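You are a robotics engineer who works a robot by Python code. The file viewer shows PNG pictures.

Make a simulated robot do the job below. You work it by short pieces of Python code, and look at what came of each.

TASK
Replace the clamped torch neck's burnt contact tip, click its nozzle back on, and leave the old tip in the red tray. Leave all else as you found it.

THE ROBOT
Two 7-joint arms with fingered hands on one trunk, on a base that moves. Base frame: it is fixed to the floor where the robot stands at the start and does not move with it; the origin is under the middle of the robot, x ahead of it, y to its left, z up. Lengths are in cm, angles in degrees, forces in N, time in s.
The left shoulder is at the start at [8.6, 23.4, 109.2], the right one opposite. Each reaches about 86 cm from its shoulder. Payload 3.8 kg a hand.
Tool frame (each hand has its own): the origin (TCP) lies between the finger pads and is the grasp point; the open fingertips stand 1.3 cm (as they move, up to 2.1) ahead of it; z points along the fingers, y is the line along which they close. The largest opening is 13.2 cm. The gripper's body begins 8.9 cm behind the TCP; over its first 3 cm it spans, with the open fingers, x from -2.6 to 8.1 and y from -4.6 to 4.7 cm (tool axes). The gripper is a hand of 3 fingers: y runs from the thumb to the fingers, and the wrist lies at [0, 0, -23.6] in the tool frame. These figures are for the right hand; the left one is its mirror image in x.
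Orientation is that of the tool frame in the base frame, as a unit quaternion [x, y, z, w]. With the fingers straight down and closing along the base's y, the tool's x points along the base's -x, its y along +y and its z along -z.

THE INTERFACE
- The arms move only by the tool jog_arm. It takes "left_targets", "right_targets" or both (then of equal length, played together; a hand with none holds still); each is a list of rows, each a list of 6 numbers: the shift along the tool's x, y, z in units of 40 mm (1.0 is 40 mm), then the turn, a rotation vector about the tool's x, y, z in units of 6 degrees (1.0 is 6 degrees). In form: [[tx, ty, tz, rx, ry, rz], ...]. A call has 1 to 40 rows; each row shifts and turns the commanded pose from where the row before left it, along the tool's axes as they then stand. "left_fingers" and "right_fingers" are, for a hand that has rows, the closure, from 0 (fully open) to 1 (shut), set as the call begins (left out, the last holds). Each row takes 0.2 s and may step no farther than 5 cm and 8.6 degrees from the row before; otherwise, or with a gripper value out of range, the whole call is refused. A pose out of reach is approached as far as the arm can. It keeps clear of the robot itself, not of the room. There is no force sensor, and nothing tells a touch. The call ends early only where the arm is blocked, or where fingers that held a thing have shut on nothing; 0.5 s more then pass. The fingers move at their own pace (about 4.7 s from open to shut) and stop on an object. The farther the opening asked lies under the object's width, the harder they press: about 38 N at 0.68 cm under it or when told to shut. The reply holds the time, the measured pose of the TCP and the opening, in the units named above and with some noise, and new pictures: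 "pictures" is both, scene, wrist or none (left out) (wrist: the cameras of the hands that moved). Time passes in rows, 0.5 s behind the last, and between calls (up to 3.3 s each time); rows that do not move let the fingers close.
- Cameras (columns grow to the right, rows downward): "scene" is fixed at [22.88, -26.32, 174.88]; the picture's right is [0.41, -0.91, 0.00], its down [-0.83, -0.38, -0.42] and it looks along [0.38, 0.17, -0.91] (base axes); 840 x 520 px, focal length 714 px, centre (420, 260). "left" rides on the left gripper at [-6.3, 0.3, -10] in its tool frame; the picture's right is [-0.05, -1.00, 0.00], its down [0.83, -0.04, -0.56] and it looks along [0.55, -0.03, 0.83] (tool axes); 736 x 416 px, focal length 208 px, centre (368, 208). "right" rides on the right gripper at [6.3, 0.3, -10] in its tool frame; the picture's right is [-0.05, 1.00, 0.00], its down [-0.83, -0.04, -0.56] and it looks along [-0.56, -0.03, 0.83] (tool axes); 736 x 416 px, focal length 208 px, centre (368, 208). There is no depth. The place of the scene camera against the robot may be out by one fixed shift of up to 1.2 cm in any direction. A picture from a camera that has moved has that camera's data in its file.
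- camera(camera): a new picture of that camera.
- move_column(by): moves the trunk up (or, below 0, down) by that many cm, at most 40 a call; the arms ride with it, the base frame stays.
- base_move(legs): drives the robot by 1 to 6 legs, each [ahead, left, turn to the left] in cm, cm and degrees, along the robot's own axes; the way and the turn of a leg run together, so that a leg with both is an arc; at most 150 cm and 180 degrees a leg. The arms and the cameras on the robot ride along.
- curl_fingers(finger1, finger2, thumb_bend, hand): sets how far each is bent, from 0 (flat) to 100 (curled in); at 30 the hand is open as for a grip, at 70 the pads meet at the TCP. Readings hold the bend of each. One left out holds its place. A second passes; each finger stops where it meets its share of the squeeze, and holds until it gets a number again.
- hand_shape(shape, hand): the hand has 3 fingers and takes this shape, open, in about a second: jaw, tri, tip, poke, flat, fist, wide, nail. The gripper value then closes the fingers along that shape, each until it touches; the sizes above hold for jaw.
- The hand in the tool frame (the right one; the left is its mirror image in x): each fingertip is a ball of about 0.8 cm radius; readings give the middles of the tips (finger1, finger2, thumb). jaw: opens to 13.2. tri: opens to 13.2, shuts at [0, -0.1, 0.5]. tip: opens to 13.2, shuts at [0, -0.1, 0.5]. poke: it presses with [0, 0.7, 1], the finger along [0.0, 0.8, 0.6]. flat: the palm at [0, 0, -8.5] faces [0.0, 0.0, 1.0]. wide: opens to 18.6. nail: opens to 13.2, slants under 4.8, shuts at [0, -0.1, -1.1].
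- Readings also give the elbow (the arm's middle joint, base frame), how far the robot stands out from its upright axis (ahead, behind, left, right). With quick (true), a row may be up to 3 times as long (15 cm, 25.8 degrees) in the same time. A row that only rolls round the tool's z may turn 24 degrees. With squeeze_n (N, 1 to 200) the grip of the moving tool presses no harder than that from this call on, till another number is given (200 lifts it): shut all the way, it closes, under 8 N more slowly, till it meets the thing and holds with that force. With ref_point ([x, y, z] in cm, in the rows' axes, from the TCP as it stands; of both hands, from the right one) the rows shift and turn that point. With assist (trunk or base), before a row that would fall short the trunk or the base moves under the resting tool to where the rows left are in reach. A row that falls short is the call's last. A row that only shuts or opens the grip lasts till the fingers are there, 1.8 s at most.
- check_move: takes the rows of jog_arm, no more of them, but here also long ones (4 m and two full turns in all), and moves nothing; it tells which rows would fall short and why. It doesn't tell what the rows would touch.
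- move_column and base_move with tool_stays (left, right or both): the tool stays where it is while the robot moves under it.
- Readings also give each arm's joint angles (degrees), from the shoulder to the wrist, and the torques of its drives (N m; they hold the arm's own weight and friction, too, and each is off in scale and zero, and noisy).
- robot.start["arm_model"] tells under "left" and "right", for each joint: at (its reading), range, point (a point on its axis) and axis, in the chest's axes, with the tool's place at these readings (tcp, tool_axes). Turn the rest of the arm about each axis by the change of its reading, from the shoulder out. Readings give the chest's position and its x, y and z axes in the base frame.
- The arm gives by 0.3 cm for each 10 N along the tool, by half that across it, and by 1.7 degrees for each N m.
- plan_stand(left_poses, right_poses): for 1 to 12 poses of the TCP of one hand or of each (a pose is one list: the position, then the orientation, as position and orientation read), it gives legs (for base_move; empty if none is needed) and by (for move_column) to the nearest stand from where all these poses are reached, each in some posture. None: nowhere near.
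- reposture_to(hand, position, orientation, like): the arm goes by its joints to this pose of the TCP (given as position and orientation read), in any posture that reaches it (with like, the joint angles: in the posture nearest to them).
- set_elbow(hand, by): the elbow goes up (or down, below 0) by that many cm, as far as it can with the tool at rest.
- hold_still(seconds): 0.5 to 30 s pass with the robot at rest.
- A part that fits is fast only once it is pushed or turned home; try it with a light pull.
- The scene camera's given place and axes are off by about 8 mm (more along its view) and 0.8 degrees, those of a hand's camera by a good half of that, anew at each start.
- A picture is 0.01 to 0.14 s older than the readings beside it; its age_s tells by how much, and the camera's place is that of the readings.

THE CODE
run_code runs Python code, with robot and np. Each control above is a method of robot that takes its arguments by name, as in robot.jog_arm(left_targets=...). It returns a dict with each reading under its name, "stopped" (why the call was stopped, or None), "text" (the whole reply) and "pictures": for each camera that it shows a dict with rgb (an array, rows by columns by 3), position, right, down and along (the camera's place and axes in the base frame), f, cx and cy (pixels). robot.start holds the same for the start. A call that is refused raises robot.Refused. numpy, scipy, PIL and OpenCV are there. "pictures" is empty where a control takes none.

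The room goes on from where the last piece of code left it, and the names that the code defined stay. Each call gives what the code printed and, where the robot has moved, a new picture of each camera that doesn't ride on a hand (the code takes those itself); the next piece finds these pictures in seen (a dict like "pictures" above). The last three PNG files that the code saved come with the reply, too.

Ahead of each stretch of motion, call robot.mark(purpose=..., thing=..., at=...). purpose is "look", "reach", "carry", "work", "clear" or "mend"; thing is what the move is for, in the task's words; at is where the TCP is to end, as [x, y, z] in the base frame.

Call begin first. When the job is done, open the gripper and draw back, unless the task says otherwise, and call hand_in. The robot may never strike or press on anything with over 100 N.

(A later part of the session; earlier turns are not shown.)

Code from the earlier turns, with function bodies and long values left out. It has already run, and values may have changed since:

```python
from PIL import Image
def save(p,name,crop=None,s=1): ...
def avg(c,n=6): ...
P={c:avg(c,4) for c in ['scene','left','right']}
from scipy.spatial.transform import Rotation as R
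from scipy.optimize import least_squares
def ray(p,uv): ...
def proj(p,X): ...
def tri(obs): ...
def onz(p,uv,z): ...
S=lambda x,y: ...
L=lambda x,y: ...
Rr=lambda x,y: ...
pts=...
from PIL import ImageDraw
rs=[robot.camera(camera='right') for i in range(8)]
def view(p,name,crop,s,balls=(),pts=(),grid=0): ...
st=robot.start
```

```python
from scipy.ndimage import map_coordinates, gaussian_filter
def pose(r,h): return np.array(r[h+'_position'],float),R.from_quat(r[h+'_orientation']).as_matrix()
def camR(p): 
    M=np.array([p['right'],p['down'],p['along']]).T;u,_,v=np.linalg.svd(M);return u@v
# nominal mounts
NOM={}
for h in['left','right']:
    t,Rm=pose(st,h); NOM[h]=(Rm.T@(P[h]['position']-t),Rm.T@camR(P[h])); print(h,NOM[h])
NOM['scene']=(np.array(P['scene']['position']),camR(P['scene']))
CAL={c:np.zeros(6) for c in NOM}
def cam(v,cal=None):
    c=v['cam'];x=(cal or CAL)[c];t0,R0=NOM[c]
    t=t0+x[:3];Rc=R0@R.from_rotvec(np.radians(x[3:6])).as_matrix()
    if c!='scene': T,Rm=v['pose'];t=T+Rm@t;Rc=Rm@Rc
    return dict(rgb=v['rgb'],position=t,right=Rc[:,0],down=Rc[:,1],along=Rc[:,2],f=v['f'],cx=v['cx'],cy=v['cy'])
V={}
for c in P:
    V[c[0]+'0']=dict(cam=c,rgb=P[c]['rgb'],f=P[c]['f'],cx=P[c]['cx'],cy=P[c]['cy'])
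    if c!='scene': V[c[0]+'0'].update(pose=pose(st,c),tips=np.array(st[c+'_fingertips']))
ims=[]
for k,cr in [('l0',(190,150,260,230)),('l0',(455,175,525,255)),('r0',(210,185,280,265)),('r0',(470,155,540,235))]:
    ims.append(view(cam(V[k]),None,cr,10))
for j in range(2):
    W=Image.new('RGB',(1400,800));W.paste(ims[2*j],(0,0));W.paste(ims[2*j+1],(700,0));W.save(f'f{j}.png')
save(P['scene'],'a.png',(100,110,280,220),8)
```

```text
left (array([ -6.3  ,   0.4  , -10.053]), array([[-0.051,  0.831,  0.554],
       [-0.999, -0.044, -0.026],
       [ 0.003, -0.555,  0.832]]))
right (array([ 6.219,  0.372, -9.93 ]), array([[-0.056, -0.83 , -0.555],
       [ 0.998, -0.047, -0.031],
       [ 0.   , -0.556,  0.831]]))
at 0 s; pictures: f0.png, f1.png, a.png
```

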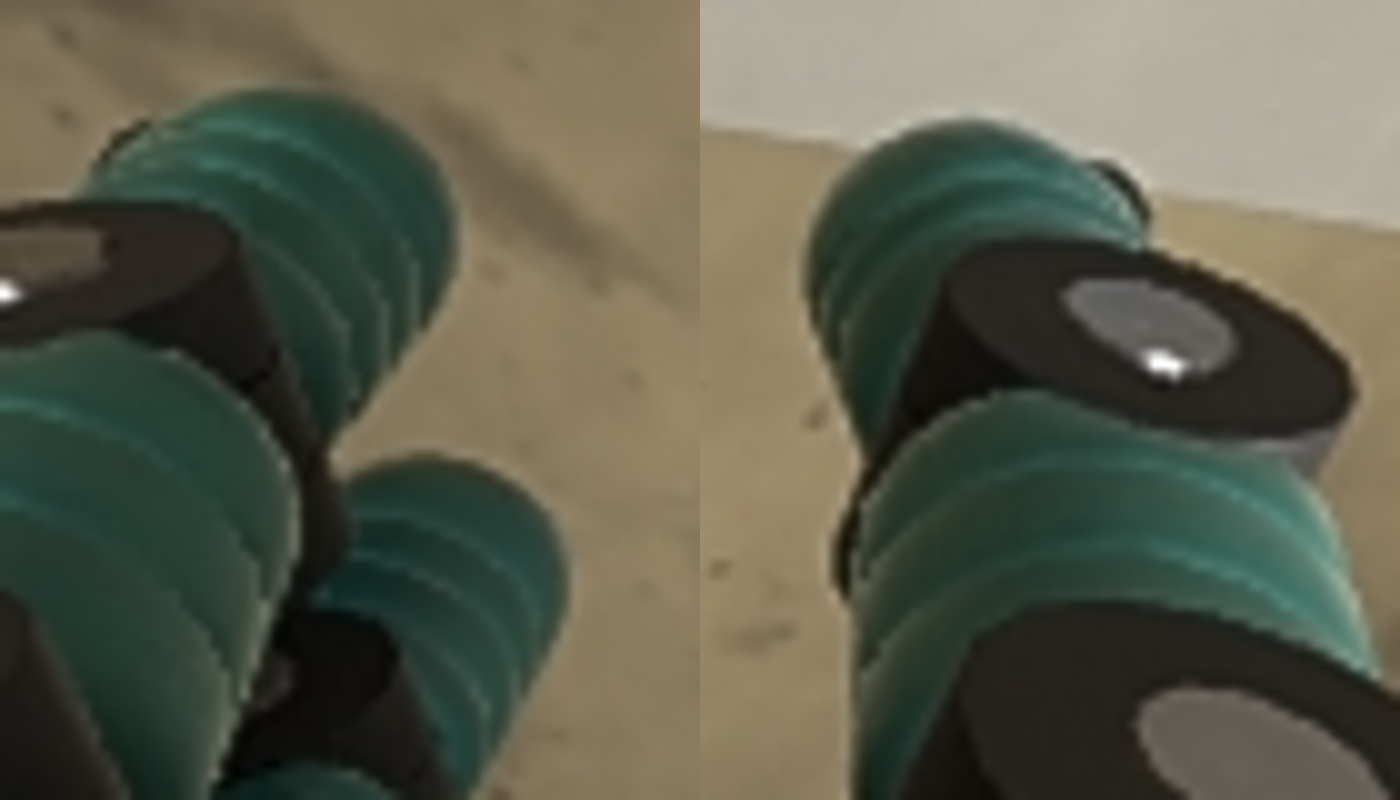

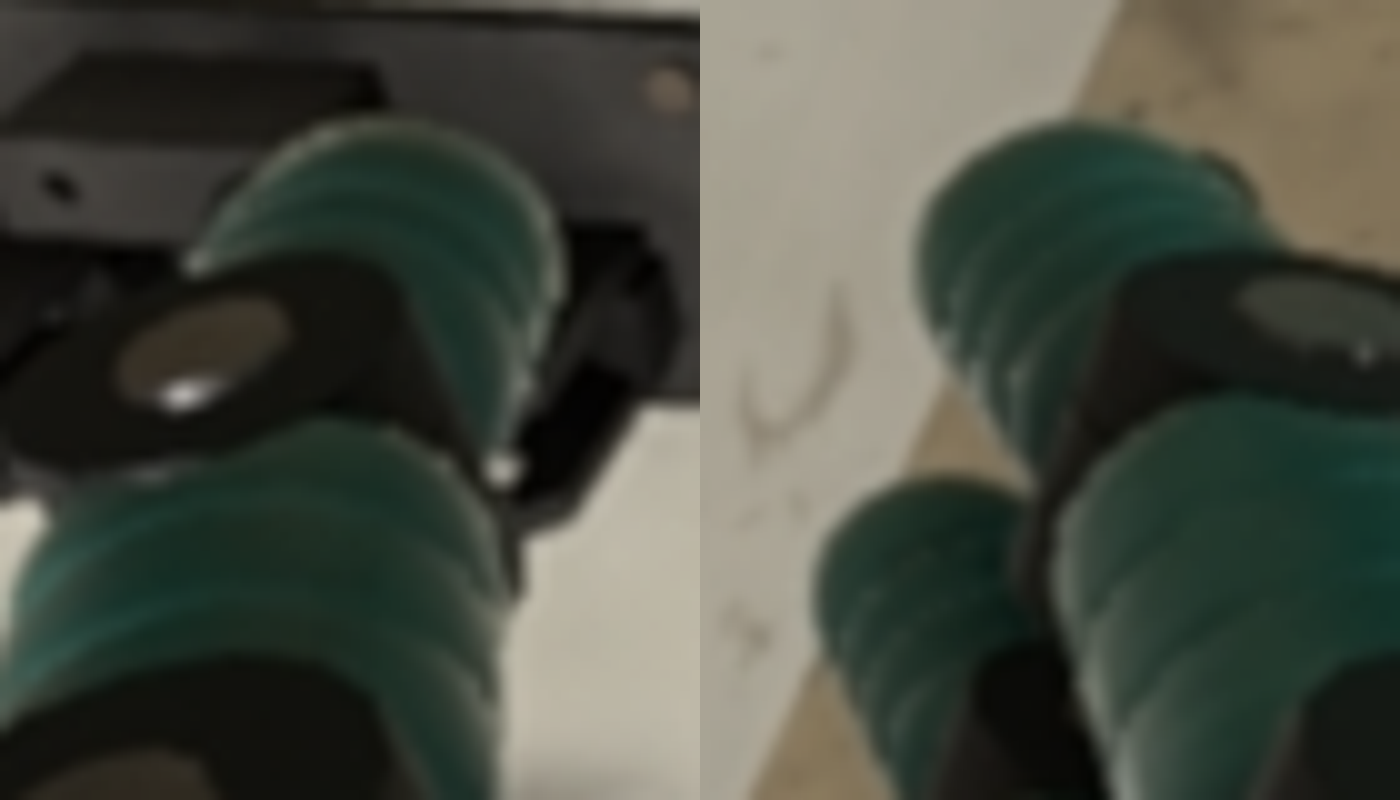

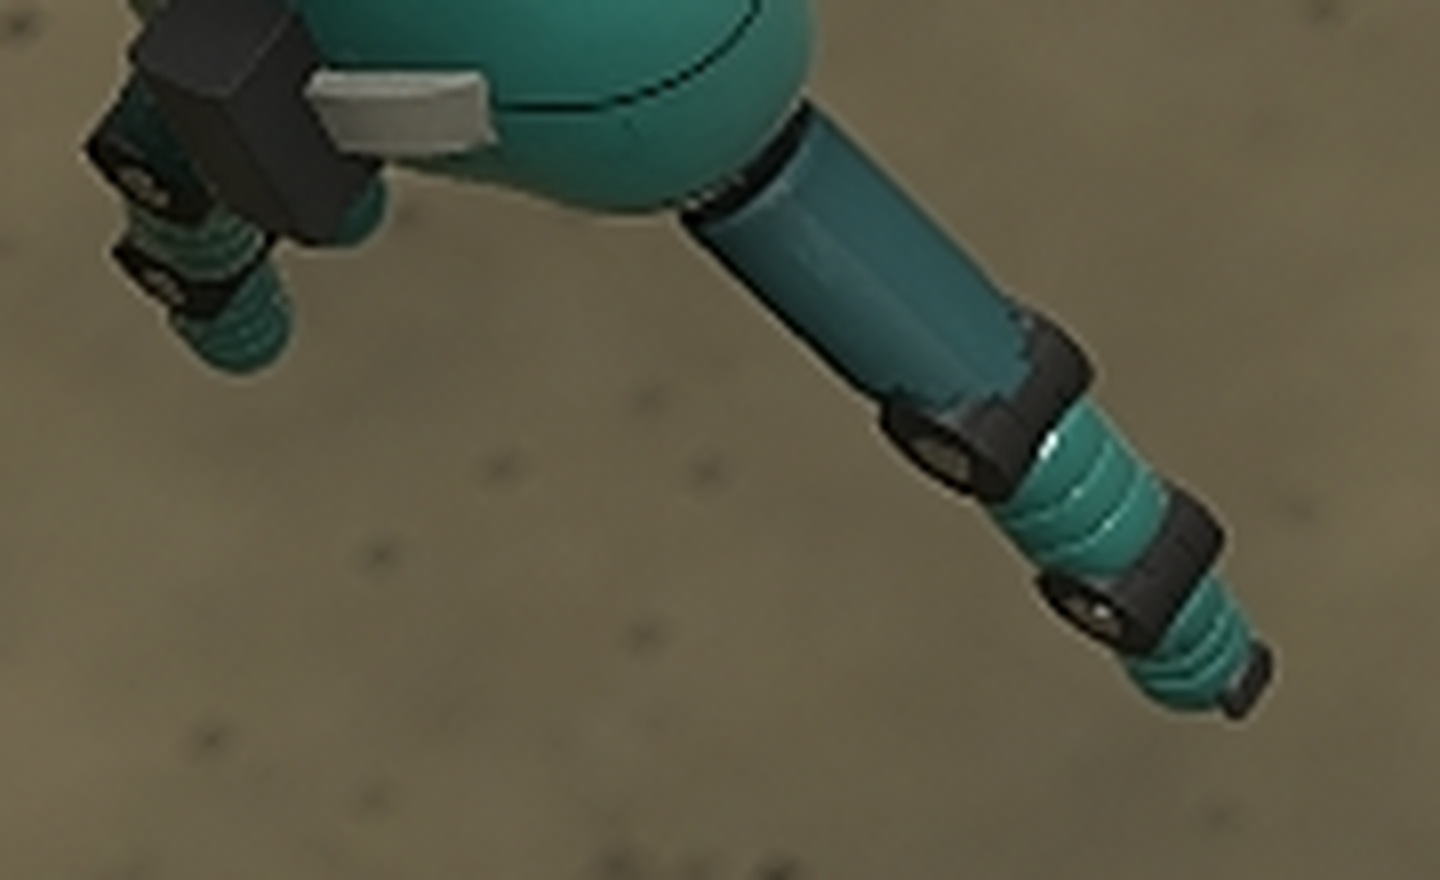

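```python
for h,sg in(('left',-1),('right',1)):
    NOM[h]=(np.array([6.27*sg,0.34,-10.0]),NOM[h][1])
for k in('l0','r0'):
    sg=-1 if k=='l0' else 1
    V[k]['tips']=np.array([[1.18*sg,7.41,0.49],[-1.18*sg,7.41,0.49],[0,-7.5,0.4]])
OBS={k:{c[0]+'0':uv for c,uv in v.items()} for k,v in pts.items()}
def C(x0,y0,s,l,ox=0): return [(x0+(x-ox)/s,y0+y/s) for x,y in l]
# (view, view giving hand pose/tips, tip index, edge px)
EDG=[('l0','l0',0,C(190,150,10,[(280,86),(340,96),(400,132),(440,180),(457,235)])),
('l0','l0',1,C(190,150,10,[(425,454),(480,465),(530,500),(560,545),(568,590)])),
('l0','l0',2,C(455,175,10,[(965,119),(915,127),(860,162),(820,215),(806,268)],700)),
('r0','r0',2,C(210,185,10,[(385,114),(450,125),(510,165),(550,215),(564,265)])),
('r0','r0',0,C(470,155,10,[(1080,120),(1020,130),(965,165),(927,210),(914,260)],700)),
('r0','r0',1,C(470,155,10,[(945,476),(895,484),(850,517),(822,555),(814,600)],700)),
('s0','l0',1,C(100,110,8,[(293,322),(280,356),(245,375),(205,362)])),
('s0','l0',0,C(100,110,8,[(388,200),(375,232),(345,247)])),
('s0','l0',2,C(100,110,8,[(1145,693),(1175,710),(1205,711)])),
]
SAMEZ=[['blk_nl','blk_nr','blk_fr','blk_fl','hole'],['plate_nl','plate_nr','plate_fr'],['bolt_nr','bolt_fl','bolt_fr']]
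SIG={}
EXTRA=[]
PT={}
def BA(verbose=True):
    global CAL,PT,RT,DV,COV
    names=list(OBS);vs=[k for k in V if V[k]['cam']!='scene' and (any(k in o for o in OBS.values()) or any(k in e[:2] for e in EDG))]
    X0=[PT[n] if n in PT else tri([(cam(V[k]),uv) for k,uv in OBS[n].items()])[0] for n in names]
    x0=np.concatenate([CAL['scene'],CAL['left'],CAL['right'],[0.8,0.9],np.zeros(6*len(vs)),np.ravel(X0)])
    def unpack(x):
        cal=dict(scene=x[:6],left=x[6:12],right=x[12:18]);rt=x[18:20]
        dv={k:x[20+6*i:26+6*i] for i,k in enumerate(vs)}
        pt={n:x[20+6*len(vs)+3*i:][:3] for i,n in enumerate(names)}
        return cal,rt,dv,pt
    def res(x,show=False):
        cal,rt,dv,pt=unpack(x);r=[]
        r+=list(cal['scene']/[.9,.9,1.,.6,.6,.6])+list(cal['left']/.4)+list(cal['right']/.4)+list((rt-[.8,.9])/.05)
        W={};cs={}
        for k in V:
            W[k]=dict(V[k])
            if k in dv:
                T,Rm=V[k]['pose'];W[k]['pose']=(T+dv[k][:3],Rm@R.from_rotvec(np.radians(dv[k][3:])).as_matrix());r+=list(dv[k]/[.035,.035,.035,.08,.08,.08])
            if k in dv or V[k]['cam']=='scene': cs[k]=cam(W[k],cal)
        for n in names:
            for k,uv in OBS[n].items():
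                e=proj(cs[k],pt[n])-uv;r+=list(e/SIG.get(n,0.35))
                if show and np.abs(e).max()>0.7: print('  res',n,k,e)
        for k,kh,i,es in EDG:
            T,Rm=W[kh]['pose'];c=T+Rm@W[kh]['tips'][i]
            e=[np.linalg.norm(np.cross(c-cs[k]['position'],ray(cs[k],uv)[1]))-rt[int(i==2)] for uv in es]
            r+=list(np.array(e)/0.06)
            if show and np.abs(e).max()>0.05: print('  edge',k,i,np.array(e))
        for g in SAMEZ:
            z=np.array([pt[n][2] for n in g if n in pt]);r+=list((z-z.mean())/0.03)
        for fn in EXTRA: r+=list(fn(pt))
        return np.array(r)
    s=least_squares(res,x0,loss='soft_l1',f_scale=1.5)
    CAL,RT,DV,PT=unpack(s.x);sd=np.sqrt(np.diag(np.linalg.inv(s.jac.T@s.jac)));sc,_,_,sp=unpack(sd)
    if verbose:
        res(s.x,True);print('cost',s.cost,len(s.fun)-len(s.x),RT)
        for c in CAL: print(c,CAL[c],sc[c])
        for n in names: print(n,PT[n],sp[n])
BA()
```

```text
cost 17.06748032346987 92 [0.758 0.897]
scene [ 0.809 -0.659 -0.372 -0.189 -0.147 -0.955] [0.343 0.31  0.254 0.216 0.238 0.151]
left [ 0.117 -0.659 -0.018  0.214  0.489  0.507] [0.059 0.063 0.073 0.26  0.202 0.168]
right [ 0.488 -0.301  0.149 -0.224 -0.056  0.129] [0.059 0.069 0.075 0.238 0.206 0.146]
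noz_top [52.312 -9.529 98.44 ] [0.083 0.076 0.132]
bolt_top [ 60.822 -10.615  83.965] [0.146 0.106 0.228]
bolt_nr [ 56.14  -13.889  78.936] [0.155 0.121 0.269]
bolt_fl [65.61  -7.335 78.934] [0.185 0.111 0.27 ]
bolt_fr [ 64.694 -14.915  78.934] [0.196 0.131 0.272]
tip_top [ 57.611 -24.917  81.754] [0.167 0.15  0.275]
hole [ 56.987 -29.92   79.158] [0.181 0.176 0.302]
blk_nl [ 56.233 -22.728  79.172] [0.168 0.147 0.299]
blk_nr [ 55.143 -31.697  79.168] [0.177 0.182 0.303]
blk_fr [ 58.313 -32.126  79.151] [0.188 0.187 0.304]
blk_fl [ 59.383 -23.129  79.152] [0.18  0.153 0.3  ]
tbl_corner [39.432  9.027 77.534] [0.124 0.116 0.246]
plate_nl [56.011 -5.005 78.456] [0.148 0.102 0.27 ]
plate_nr [ 54.825 -14.893  78.453] [0.156 0.124 0.271]
plate_fr [ 65.737 -16.245  78.446] [0.196 0.138 0.273]
at 0 s; pictures: none, as the robot has not moved
```

```python
def circ(c,r,n=40): return [np.array(c)+r*np.array([np.cos(t),np.sin(t),0]) for t in np.linspace(0,2*np.pi,n)]
def ov(p,crop,s,circs=(),**kw):
    im=view(p,None,crop,s,**kw);d=ImageDraw.Draw(im)
    for c,r in circs: d.line([tuple((proj(p,X)-crop[:2])*s) for X in circ(c,r)],fill=(0,255,255))
    return im
def cat(ims,name):
    W=Image.new('RGB',(sum(i.width for i in ims),max(i.height for i in ims)));x=0
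    for i in ims: W.paste(i,(x,0));x+=i.width
    W.save(name)
def camv(k):
    v=dict(V[k])
    if k in DV:
        T,Rm=v['pose'];v['pose']=(T+DV[k][:3],Rm@R.from_rotvec(np.radians(DV[k][3:])).as_matrix())
    return cam(v)
n=PT['noz_top'];cs=[(n,1.0),(n-[0,0,2.5],1.3),(n-[0,0,7.5],1.3)]
cat([ov(camv('s0'),(365,250,415,325),9,cs),ov(camv('l0'),(530,105,640,175),9,cs)],'a.png')
ov(camv('r0'),(415,210,470,275),12,cs).save('b.png')
RD=R.from_quat([0,1,0,0]).as_matrix()
CMD={'left':(np.array([51.24,14.1,106.58]),RD.copy()),'right':(np.array([29.91,-22.14,112.73]),RD.copy())}
def rows_to(h,ways,step=2.5,rstep=6,ease=True,n=None,start=None):
    # ways: list of (pos,R or None); corner-rounded polyline, eased
    T0,R0=start or CMD[h];Ps=[T0];Rs=[R0]
    for w in ways:
        if isinstance(w,tuple): Ps.append(np.array(w[0],float));Rs.append(w[1])
        else: Ps.append(np.array(w,float));Rs.append(Rs[-1])
    seg=[max(np.linalg.norm(Ps[i+1]-Ps[i])/step,np.degrees(R.from_matrix(Rs[i].T@Rs[i+1]).magnitude())/rstep,1e-6) for i in range(len(Ps)-1)]
    cum=np.r_[0,np.cumsum(seg)]
    if n is None: n=max(1,int(np.ceil(cum[-1]*(1.3 if ease else 1)-1e-6)))
    u=np.arange(1,n+1)/n
    if ease: u=0.4*u+0.6*(3*u*u-2*u**3)
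    out=[];T,Rm=T0,R0
    for s in u*cum[-1]:
        i=min(np.searchsorted(cum,s,side='left')-1,len(seg)-1);i=max(i,0);a=(s-cum[i])/seg[i]
        Tn=Ps[i]+a*(Ps[i+1]-Ps[i]);Rn=Rs[i]@R.from_rotvec(a*R.from_matrix(Rs[i].T@Rs[i+1]).as_rotvec()).as_matrix()
        out.append([float(x) for x in np.r_[Rm.T@(Tn-T)/4,np.degrees(R.from_matrix(Rm.T@Rn).as_rotvec())/6]]);T,Rm=Tn,Rn
    return out,(T,Rm)
LAST={}
def rep(r,h):
    T,Rm=pose(r,h)
    print(h,'t',r['time'],'stop',r['stopped'],'pos',T,'err',T-CMD[h][0],'rot',np.degrees(R.from_matrix(Rm@CMD[h][1].T).as_rotvec()).round(2),'gap',r[h+'_finger_gap'],'bend',r[h+'_bend'],'tips',r[h+'_fingertips'],'\n   q',r[h+'_joint angles'],'tau',r[h+'_joint torques'],'chest',r['chest position'])
def go(h,ways,fingers=None,show=True,extra={},**kw):
    global LAST
    rows,end=rows_to(h,ways,**kw);a={h+'_targets':rows}
    if fingers is not None: a[h+'_fingers']=fingers
    r=robot.jog_arm(**a,**extra);CMD[h]=end;LAST=r
    if show or r['stopped']: rep(r,h)
    return r
for h,w in [('right',[[52.3,-9.7,103],[52.3,-9.7,94.5],[52.3,-9.7,104],[47,-21,100],[47,-21,81],[57.6,-25,90],[57.6,-25,81]]),('left',[[52.3,-9.7,103],[52.3,-9.7,97]])]:
    print(robot.check_move(**{h+'_targets':rows_to(h,w,step=4,ease=False)[0]})['text'])
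```

```text
right hand would fall short: row 4, 5, 6, 7 (row 4: joint 2 at its end (1 is at the shoulder); short by 0.5 cm and 0.0 degrees; another posture of the arm reaches the last pose; with assist the robot looks for a place from which the rows are in reach)
right fingertips at the last pose, as now bent (base frame): [[56.4, -17.6, 80.5], [58.8, -17.6, 80.5], [57.6, -32.5, 80.6]]
every row is in reach
left fingertips at the last pose, as now bent (base frame): [[53.5, -2.3, 96.4], [51.1, -2.3, 96.4], [52.3, -17.2, 96.5]]
at 0 s; pictures: scene, a.png, b.png
```

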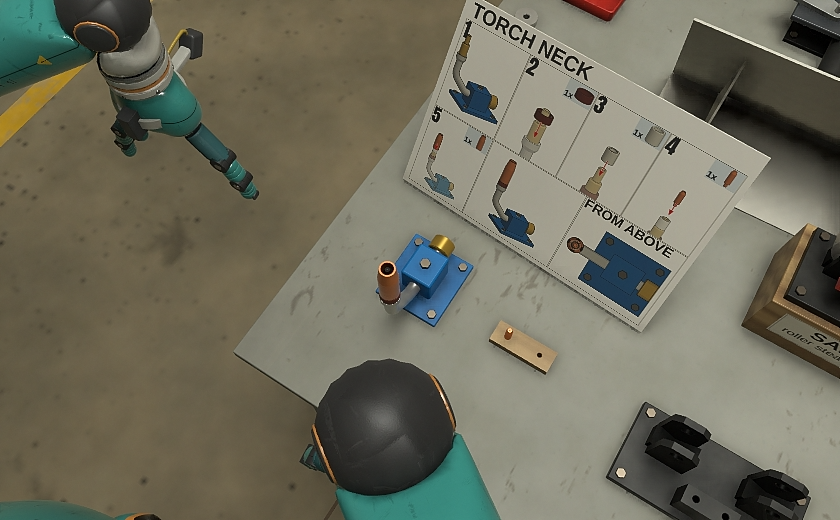

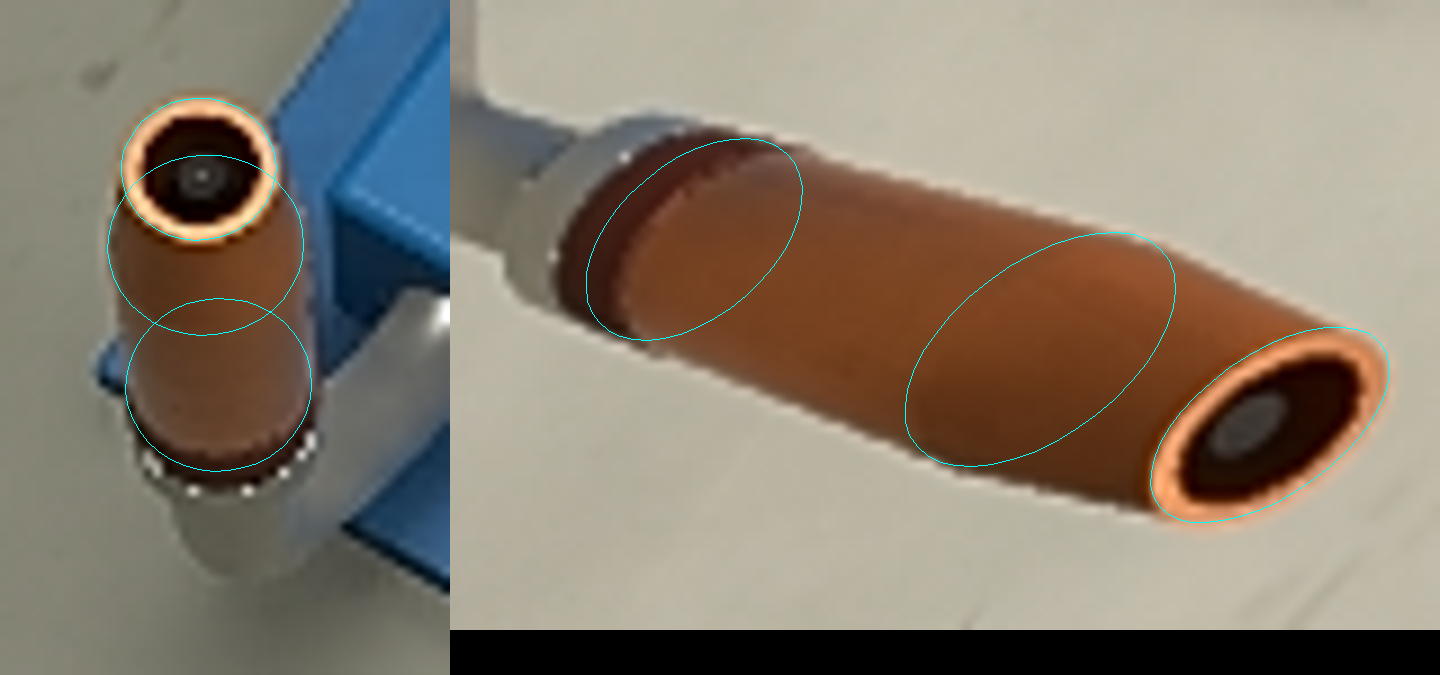

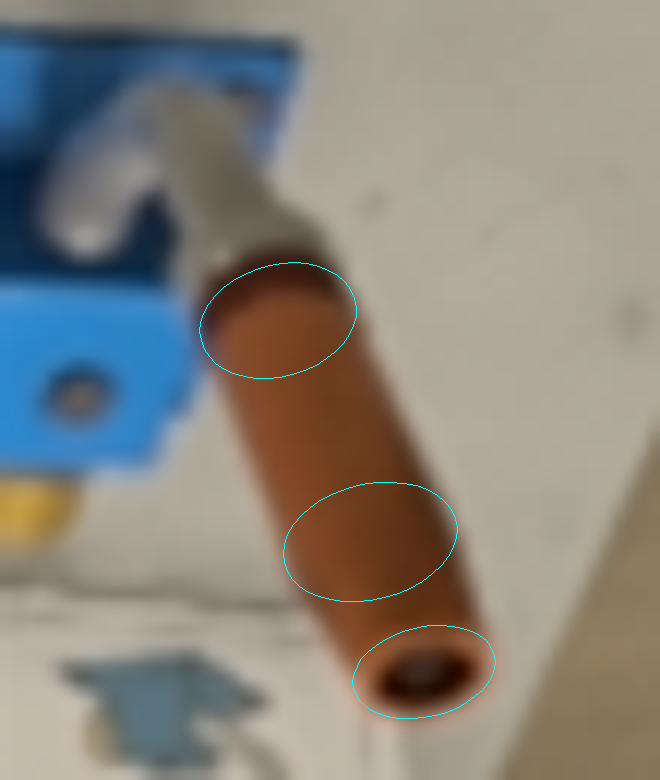

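```python
AM=st['arm_model']
def fk(h,q,r=None,full=False):
    r=r or st;m=AM[h];Rm=np.eye(3);t=np.zeros(3);pts_=[];ax=[]
    for i in range(7):
        p=np.array(m['point'][i]);a=np.array(m['axis'][i]);a=a/np.linalg.norm(a)
        pts_.append(Rm@p+t);ax.append(Rm@a)
        Ri=R.from_rotvec(a*np.radians(q[i]-m['at'][i])).as_matrix()
        t=t+Rm@(p-Ri@p);Rm=Rm@Ri
    Cc=np.array(r['chest axes']).T;c=np.array(r['chest position'])
    T=c+Cc@(Rm@np.array(m['tcp'])+t);Ro=Cc@Rm@np.array(m['tool_axes']).T
    if full: return T,Ro,[c+Cc@p for p in pts_],[Cc@a for a in ax]
    return T,Ro
print(fk('right',st['right_joint angles']))
def ik(h,T,Ro,q0,fix=None,r=None):
    def f(q):
        a,b=fk(h,q,r);e=list(a-T)+list(R.from_matrix(b@Ro.T).as_rotvec()*30)
        if fix: e.append((q[fix[0]]-fix[1])*0.5)
        return e+list((q-q0)*1e-4)
    s=least_squares(f,np.array(q0,float));return s.x,s.cost
for T in [[40,-16.5,108],[52.3,-9.7,103],[52.3,-9.7,94.5],[57.6,-25,81]]:
    print(T);q=np.array(st['right_joint angles'])
    for q1 in range(30,150,12):
        q,c=ik('right',np.array(T),RD,q,(0,q1));print('  ',q.round(0),round(c,3),fk('right',q,full=True)[2][3].round(0))
```

```text
(array([ 29.792, -22.094, 112.628]), array([[-1.   , -0.001,  0.002],
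       [-0.001,  1.   , -0.   ],
       [-0.002, -0.   , -1.   ]]))
[40, -16.5, 108]
   [ 27. 189.   0. 110.   8.  69.  95.] 2.774 [  9. -20. 139.]
   [ 34. 187.   0. 116.   6.  66.  97.] 18.945 [  5. -21. 139.]
   [ 42. 184.   0. 122.   3.  63. 100.] 48.838 [  2. -24. 139.]
   [ 51. 175.   0. 129.  -5.  62. 108.] 90.665 [ -1. -29. 138.]
   [ 89.  32.  -0. 119. -78. 154. 187.] 31.403 [ 38. -31.  99.]
   [ 95.  28.  -0. 115. -74. 159. 194.] 6.203 [ 40. -27. 101.]
   [102.  45. -16. 112. -71. 142. 185.] 0.0 [ 39. -34. 108.]
   [114.  64. -40. 112. -64. 119. 174.] 0.0 [ 35. -41. 116.]
   [126.  72. -58. 113. -60. 109. 168.] 0.0 [ 32. -43. 121.]
   [138.  75. -74. 113. -57. 102. 163.] 0.0 [ 29. -43. 124.]
[52.3, -9.7, 103]
   [ 16. 203.   0. 101.  24.  60.  90.] 57.195 [ 13. -12. 136.]
   [ 23. 205.   0. 108.  26.  57.  89.] 106.498 [ 10. -11. 136.]
   [ 30. 209.   0. 115.  30.  56.  86.] 170.348 [  6.  -9. 136.]
   [ 40. 221.   0. 123.  41.  58.  80.] 246.156 [  1.  -4. 132.]
   [ 90. 373.  -0.  99. 215. 153. 134.] 31.147 [ 38. -21.  96.]
   [ 95. 373.  -0.  92. 214. 153. 133.] 5.951 [ 39. -20.  99.]
   [102. 389. -19.  86. 248. 139. 152.] 0.0 [ 40. -26. 105.]
   [114. 407. -49.  86. 274. 117. 157.] 0.0 [ 39. -33. 113.]
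   [126. 414. -70.  87. 286. 103. 154.] 0.0 [ 37. -34. 119.]
   [138. 415. -89.  87. 296.  93. 150.] 0.0 [ 35. -34. 124.]
[52.3, -9.7, 94.5]
   [ 14. 212.   0. 110.  35.  51.  82.] 78.635 [ 14.  -7. 134.]
   [ 22. 219.   0. 117.  43.  51.  78.] 133.822 [  9.  -4. 132.]
   [ 71. 367.  -0. 111. 197. 146. 120.] 73.706 [ 32. -20.  86.]
   [ 77. 368.  -0. 105. 200. 148. 123.] 30.341 [ 34. -20.  89.]
   [ 83. 368.  -0.  98. 201. 149. 124.] 5.795 [ 36. -19.  92.]
   [ 90. 386. -19.  92. 238. 136. 148.] 0.0 [ 39. -27.  98.]
   [102. 405. -46.  93. 265. 113. 157.] 0.0 [ 39. -34. 107.]
   [114. 413. -66.  93. 277.  99. 157.] 0.0 [ 38. -36. 113.]
   [126. 415. -84.  94. 286.  88. 155.] 0.0 [ 37. -35. 118.]
   [ 138.  415. -102.   94.  296.   78.  151.] 0.0 [ 36. -34. 123.]
[57.6, -25, 81]
   [  3. 174.   0. 117. -10.  28.  96.] 220.703 [ 21. -28. 136.]
   [  55.   33.   -0.  103. -143.  120.  115.] 48.089 [ 27. -37.  85.]
   [  62.   30.   -0.   96. -147.  124.  112.] 16.011 [ 30. -34.  86.]
   [  68.   28.   -0.   88. -150.  126.  109.] 1.12 [ 32. -32.  88.]
   [  78.   52.  -34.   85. -113.  106.  129.] 0.0 [ 33. -41.  98.]
   [ 90.  62. -58.  86. -97.  91. 133.] 0.0 [ 34. -43. 104.]
   [102.  65. -78.  86. -87.  81. 133.] 0.0 [ 34. -43. 109.]
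   [114.  66. -97.  86. -79.  72. 132.] 0.0 [ 35. -42. 113.]
   [ 126.   63. -116.   86.  -68.   62.  129.] 0.0 [ 35. -40. 117.]
   [ 138.   56. -138.   85.  -51.   51.  121.] 0.0 [ 36. -36. 122.]
at 0 s; pictures: none, as the robot has not moved
```

```python
q0=np.array(st['right_joint angles'])
for T in ([52.3,-9.7,105],):
    q1,c=ik('right',np.array(T),RD,np.array([126,54,-70,87,-74,103,154.]),(0,128));print(q1,c)
    for a in np.linspace(0,1,11):
        t,Ro,ps,_=fk('right',q0+a*(q1-q0),full=True);print(round(a,1),t.round(1),Ro[:,2].round(2),ps[3].round(0))
```

```text
[128.     53.091 -69.207  84.72  -72.964 105.245 153.575] 8.474697809103664e-08
0.0 [ 29.8 -22.1 112.6] [ 0. -0. -1.] [  9. -44. 133.]
0.1 [ 32.3 -25.9 114.2] [ 0.08  0.13 -0.99] [  9. -48. 129.]
0.2 [ 34.6 -29.1 114.4] [ 0.13  0.26 -0.96] [  9. -51. 125.]
0.3 [ 37.3 -31.1 113.4] [ 0.14  0.36 -0.92] [ 12. -53. 121.]
0.4 [ 40.2 -31.4 111.7] [ 0.12  0.44 -0.89] [ 15. -54. 117.]
0.5 [ 43.3 -30.  109.6] [ 0.07  0.48 -0.88] [ 19. -53. 115.]
0.6 [ 46.1 -27.  107.7] [ 0.01  0.48 -0.88] [ 24. -52. 113.]
0.7 [ 48.5 -22.8 106.2] [-0.05  0.43 -0.9 ] [ 28. -49. 113.]
0.8 [ 50.3 -18.2 105.2] [-0.08  0.33 -0.94] [ 32. -44. 114.]
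0.9 [ 51.4 -13.7 104.8] [-0.07  0.18 -0.98] [ 35. -39. 117.]
1.0 [ 52.3  -9.7 105. ] [-0.  0. -1.] [ 37. -34. 120.]
at 0 s; pictures: none, as the robot has not moved
```

```python
robot.mark(purpose='reach',thing='nozzle',at=[52.3,-9.7,94.8])
r=robot.reposture_to(hand='right',position=[52.3,-9.7,105],orientation=[0,1,0,0],like=[float(x) for x in q1])
CMD['right']=(np.array([52.3,-9.7,105.]),RD.copy());LAST=r
print(r['text'])
def snap(c,key,r=None,n=4):
    r=r or LAST;p=avg(c,n);v=dict(cam=c,rgb=p['rgb'],f=p['f'],cx=p['cx'],cy=p['cy'],raw=p)
    if c!='scene':
        Rm=camR(p)@NOM[c][1].T;T=p['position']-Rm@NOM[c][0]
        T2,R2=pose(r,c);print(key,'pic pose',T,'reading',T2,np.degrees(R.from_matrix(Rm@R2.T).as_rotvec()))
        v.update(pose=((T+T2)/2,R.from_matrix([Rm,R2]).mean().as_matrix()),tips=np.array(r[c+'_fingertips']))
    else: print(key,p['position'],p['along'])
    V[key]=v;return v
snap('right','r1');snap('left','l1');snap('scene','s1')
view(camv('r1'),'r.png',(0,0,736,416),2,pts=list(PT.values()))
view(camv('l1'),'l.png',(0,0,736,416),2,pts=list(PT.values()))
```

```text
time: 4.0
left_position: [51.23, 14.07, 106.54]
left_orientation: [0.0, 1.0, -0.001, -0.001]
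left_finger_gap: 13.15
left_shape: jaw
left_bend: [30.0, 30.0, 30.0]
left_fingertips: [[-1.15, 7.41, 0.45], [1.18, 7.46, 0.5], [0.05, -7.49, 0.37]]
left_joint angles: [119.6, 56.7, -54.7, 89.0, -77.3, 114.6, -26.0]
left_joint torques: [15.24, 3.01, 5.25, -0.29, 0.0, -0.01, 0.02]
left_elbow: [37.31, 37.09, 116.98]
right_position: [52.27, -9.82, 104.82]
right_orientation: [-0.002, 1.0, -0.001, -0.001]
right_finger_gap: 13.18
right_shape: jaw
right_bend: [30.0, 30.0, 30.0]
right_fingertips: [[1.22, 7.39, 0.53], [-1.16, 7.38, 0.47], [0.01, -7.51, 0.43]]
right_joint angles: [126.8, 52.9, -67.8, 85.1, -73.7, 105.9, 153.8]
right_joint torques: [17.73, 4.81, 5.32, -1.1, 0.0, 0.04, -0.08]
right_elbow: [37.06, -33.72, 119.68]
trunk travel left (down, up): [-38.3, 9.9]
robot x, y, heading: [-0.01, 0.08, 0.3]
stands out: [60.0, 28.0, 44.4, 40.9]
chest position: [3.93, -0.04, 108.49]
chest axes: [[0.9004, 0.0, -0.435], [0.0, 1.0, 0.0], [0.435, 0.0, 0.9004]]
r1 pic pose [ 52.215  -9.8   104.993] reading [ 52.27  -9.82 104.82] [0.085 0.04  0.093]
l1 pic pose [ 51.257  14.124 106.605] reading [ 51.23  14.07 106.54] [ 0.015  0.016 -0.008]
s1 [ 22.88 -26.32 174.88] [ 0.378  0.172 -0.909]
at 4 s; pictures: scene, r.png, l.png
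```

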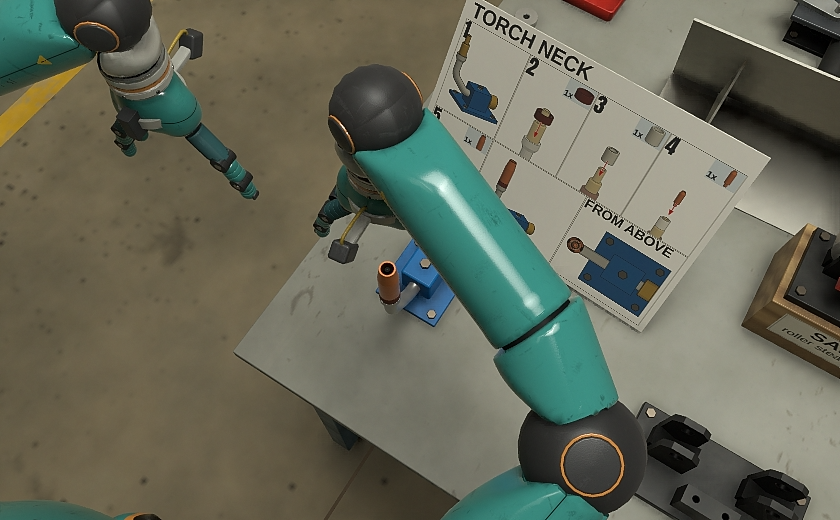

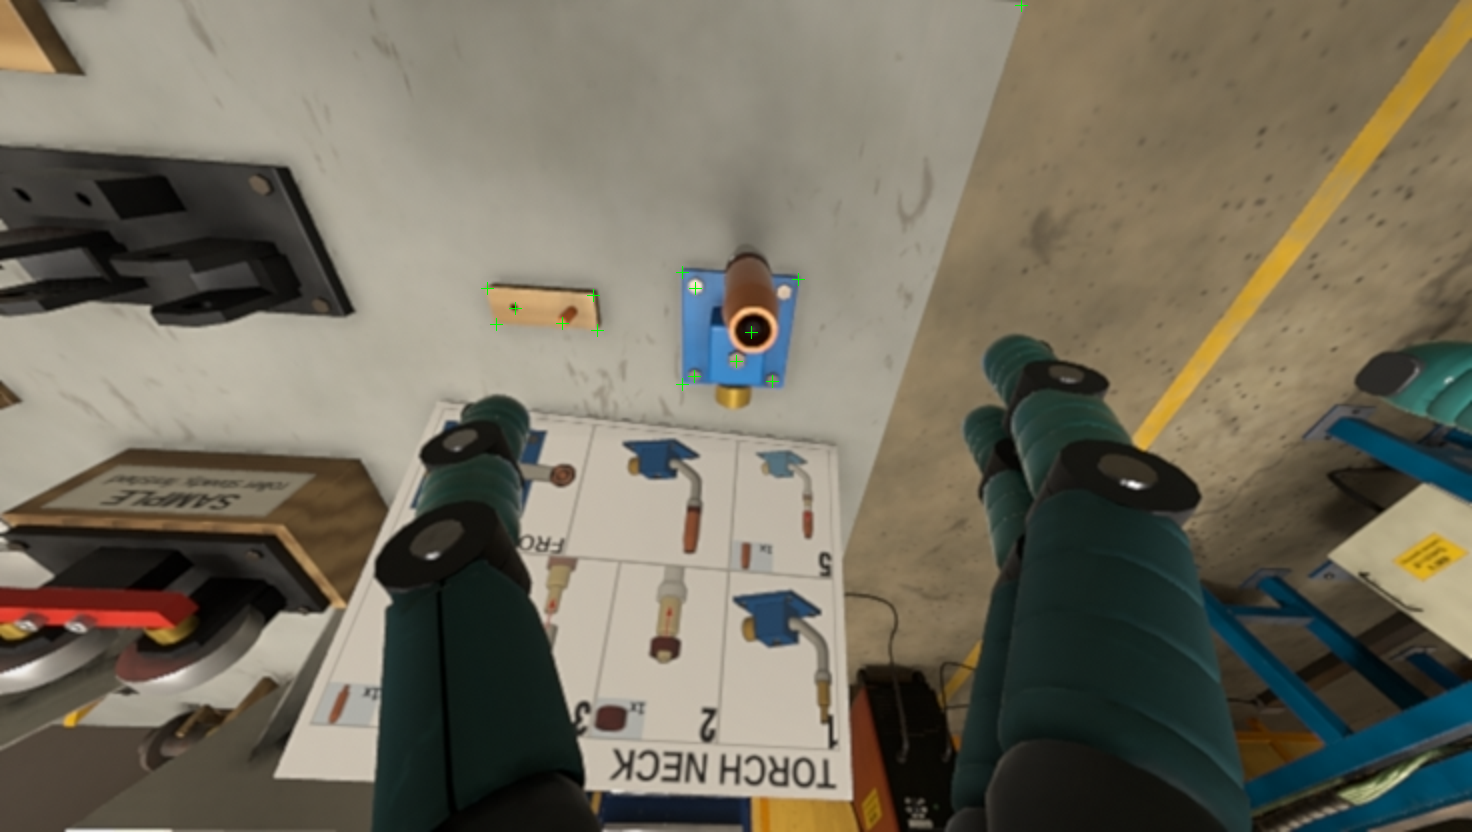

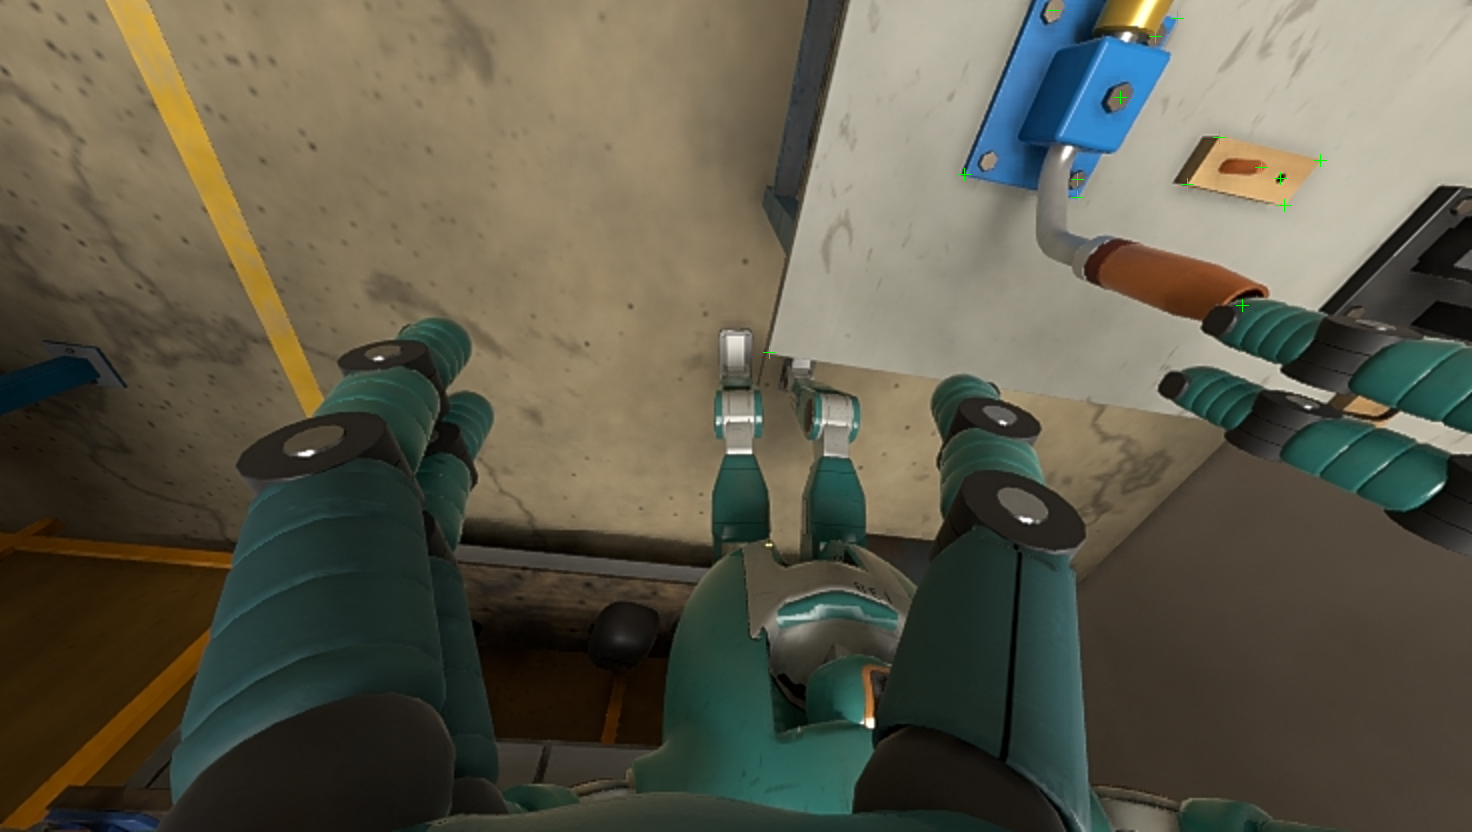

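```python
view(camv('r1'),'a.png',(330,115,410,210),12)
view(camv('r1'),'b.png',(235,132,310,175),16)
print(V['r1']['raw']['position'],V['l1']['raw']['position'])
```

```text
[ 45.97  -9.49 115.01] [ 57.55  14.48 116.59]
at 4 s; pictures: a.png, b.png
```

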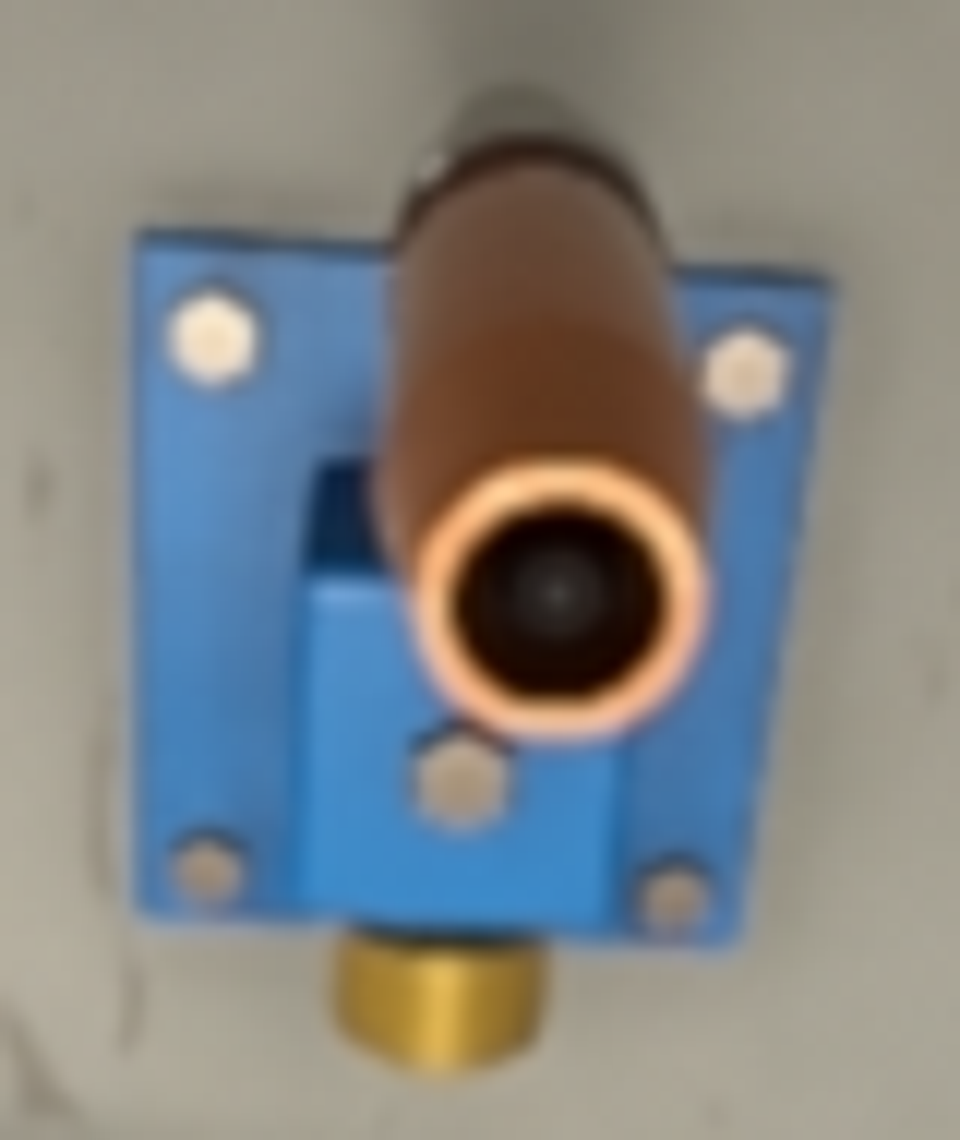

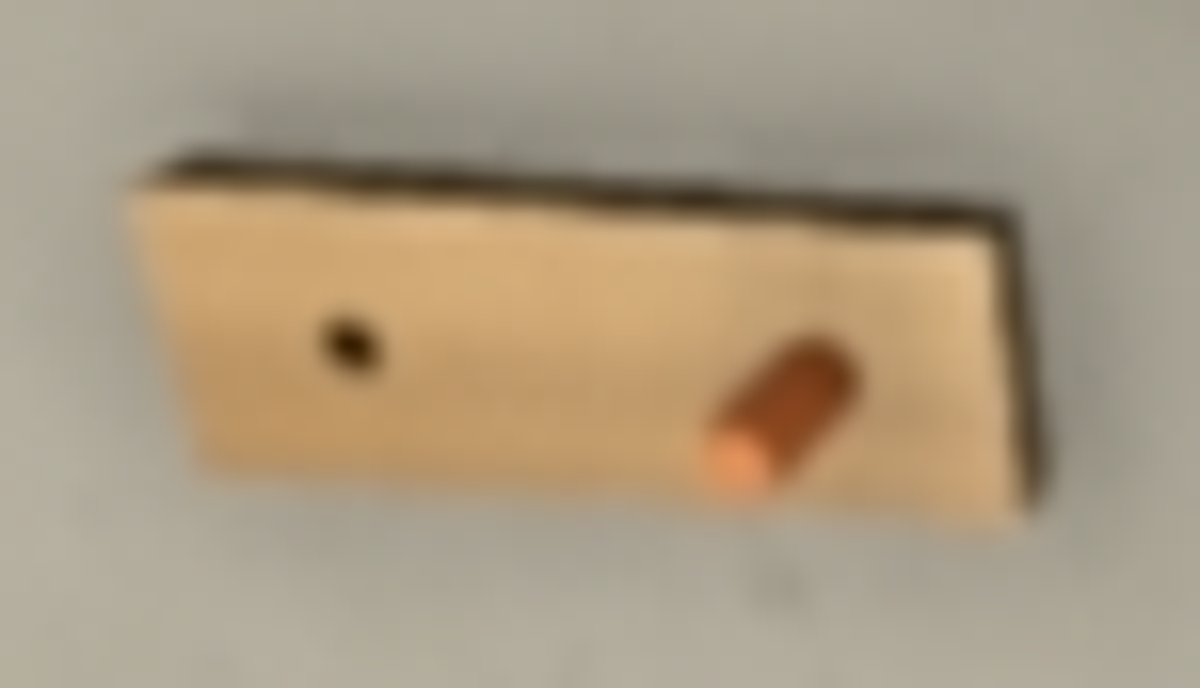

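```python
def picpose(p,c):
    Rm=camR(p)@NOM[c][1].T;return p['position']-Rm@NOM[c][0],Rm
Mx=np.diag([-1,1,1.])
# common mount rotation (hands are mirror images), from the start pictures with the tool straight down
Rl=RD.T@camR(P['left']);Rr_=RD.T@camR(P['right'])
Rm_=R.from_matrix([Rr_,Mx@Rl@Mx]).mean().as_matrix();print(Rm_, Rr_, Mx@Rl@Mx)
NOM['right']=(NOM['right'][0],Rm_);NOM['left']=(NOM['left'][0],Mx@Rm_@Mx)
V['l0']['pose']=picpose(P['left'],'left');V['r0']['pose']=picpose(P['right'],'right')
V['r1']['pose']=picpose(V['r1']['raw'],'right');V['l1']['pose']=picpose(V['l1']['raw'],'left')
def snap(c,key,r=None,n=4):
    r=r or LAST;p=avg(c,n);v=dict(cam=c,rgb=p['rgb'],f=p['f'],cx=p['cx'],cy=p['cy'],raw=p)
    if c!='scene':
        T,Rm=picpose(p,c);print(key,'pic pose',T,'minus cmd',T-CMD[c][0],'rot',np.degrees(R.from_matrix(Rm@CMD[c][1].T).as_rotvec()))
        v.update(pose=(T,Rm),tips=np.array(r[c+'_fingertips']))
    V[key]=v;return v
def add(k,x0,y0,s,**o):
    for n,(x,y) in o.items(): OBS.setdefault(n,{})[k]=(x0+x/s,y0+y/s)
add('r1',330,115,12,noz_top=(560,602),bolt_top=(461,781),bolt_nr=(213,339),bolt_nl=(745,374),bolt_fr=(208,872),bolt_fl=(672,899),plate_nr=(131,246),plate_nl=(838,292),plate_fr=(136,922),old_top=(559,594))
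add('r1',235,132,16,tip_top=(737,464),hole=(351,345),blk_nr=(122,187),blk_nl=(990,235),blk_fl=(1020,533),blk_fr=(203,475))
add('l0',470,0,7,bolt_nl=(170,563),old_top=(1041,1066));add('s0',360,220,7,old_top=(192,347));add('r0',325,195,10,old_top=(1249,705))
for k in OBS:
    if k[:3] in('blk','pla','tbl'): SIG[k]=0.5
    else: SIG[k]=0.2
BA()
```

```text
[[-0.053 -0.83  -0.555]
 [ 0.999 -0.044 -0.029]
 [-0.    -0.556  0.831]] [[-0.054 -0.83  -0.555]
 [ 0.999 -0.045 -0.03 ]
 [ 0.    -0.556  0.831]] [[-0.051 -0.83  -0.556]
 [ 0.999 -0.043 -0.028]
 [-0.001 -0.556  0.831]]
  res blk_fl r1 [-0.031 -0.726]
cost 26.939490793623403 126 [0.764 0.899]
scene [ 1.033 -0.837 -0.533 -0.213 -0.407 -0.843] [0.248 0.219 0.176 0.154 0.185 0.118]
left [ 0.033 -0.616  0.02  -0.11   0.464  0.542] [0.049 0.051 0.069 0.203 0.15  0.124]
right [ 0.472 -0.425  0.176 -0.232  0.272  0.258] [0.049 0.049 0.071 0.172 0.136 0.122]
noz_top [52.274 -9.444 98.483] [0.055 0.046 0.081]
bolt_top [ 60.698 -10.452  84.078] [0.098 0.072 0.117]
bolt_nr [ 56.001 -13.706  79.098] [0.109 0.083 0.131]
bolt_fl [65.438 -7.17  79.084] [0.12  0.081 0.132]
bolt_fr [ 64.534 -14.717  79.085] [0.129 0.087 0.136]
tip_top [ 57.472 -24.705  81.901] [0.114 0.093 0.137]
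hole [ 56.835 -29.672  79.325] [0.124 0.107 0.147]
blk_nl [ 56.081 -22.499  79.333] [0.122 0.101 0.149]
blk_nr [ 55.001 -31.455  79.333] [0.129 0.119 0.15 ]
blk_fr [ 58.165 -31.851  79.322] [0.134 0.121 0.15 ]
blk_fl [ 59.247 -22.901  79.323] [0.129 0.105 0.149]
tbl_corner [39.372  9.137 77.783] [0.109 0.104 0.188]
plate_nl [55.896 -4.822 78.642] [0.112 0.089 0.145]
plate_nr [ 54.703 -14.719  78.639] [0.118 0.095 0.146]
plate_fr [ 65.55  -16.032  78.632] [0.138 0.103 0.146]
bolt_nl [56.877 -6.13  79.163] [0.107 0.082 0.132]
old_top [52.26  -9.45  98.313] [0.055 0.047 0.082]
at 4 s; pictures: none, as the robot has not moved
```

```python
r=go('right',[[52.33,-9.56,95.0]],fingers=0.68,n=12)
snap('right','r2');snap('left','l2')
def tipsW(k):
    T,Rm=V[k]['pose'];return [(T+Rm@t,RT[int(i==2)]) for i,t in enumerate(V[k]['tips'])]
n=PT['noz_top'];cs=[(n,1.03),(n-[0,0,2.3],1.33),(n-[0,0,7.0],1.33)]
ov(camv('r2'),(250,120,510,360),5,cs,balls=tipsW('r2')).save('r.png')
ov(camv('l2'),(520,80,736,220),6,cs,balls=tipsW('r2')).save('l.png')
```

```text
right t 6.8 stop None pos [52.23 -9.63 95.01] err [-0.1  -0.07  0.01] rot [0.   0.11 0.11] gap 4.24 bend [57.0, 57.0, 57.0] tips [[1.2, 2.88, 0.54], [-1.25, 2.93, 0.51], [0.06, -2.99, 0.38]] 
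   q [123.3, 55.0, -79.6, 93.4, -75.5, 91.0, 155.4] tau [16.81, 4.13, 5.26, -1.35, -0.11, -0.04, -0.05] chest [3.93, -0.04, 108.27]
r2 pic pose [52.317 -9.598 95.098] minus cmd [-0.013 -0.038  0.098] rot [0.062 0.196 0.288]
l2 pic pose [ 51.267  14.166 106.611] minus cmd [0.027 0.066 0.031] rot [ 0.031  0.012 -0.093]
at 7 s; pictures: scene, r.png, l.png
```

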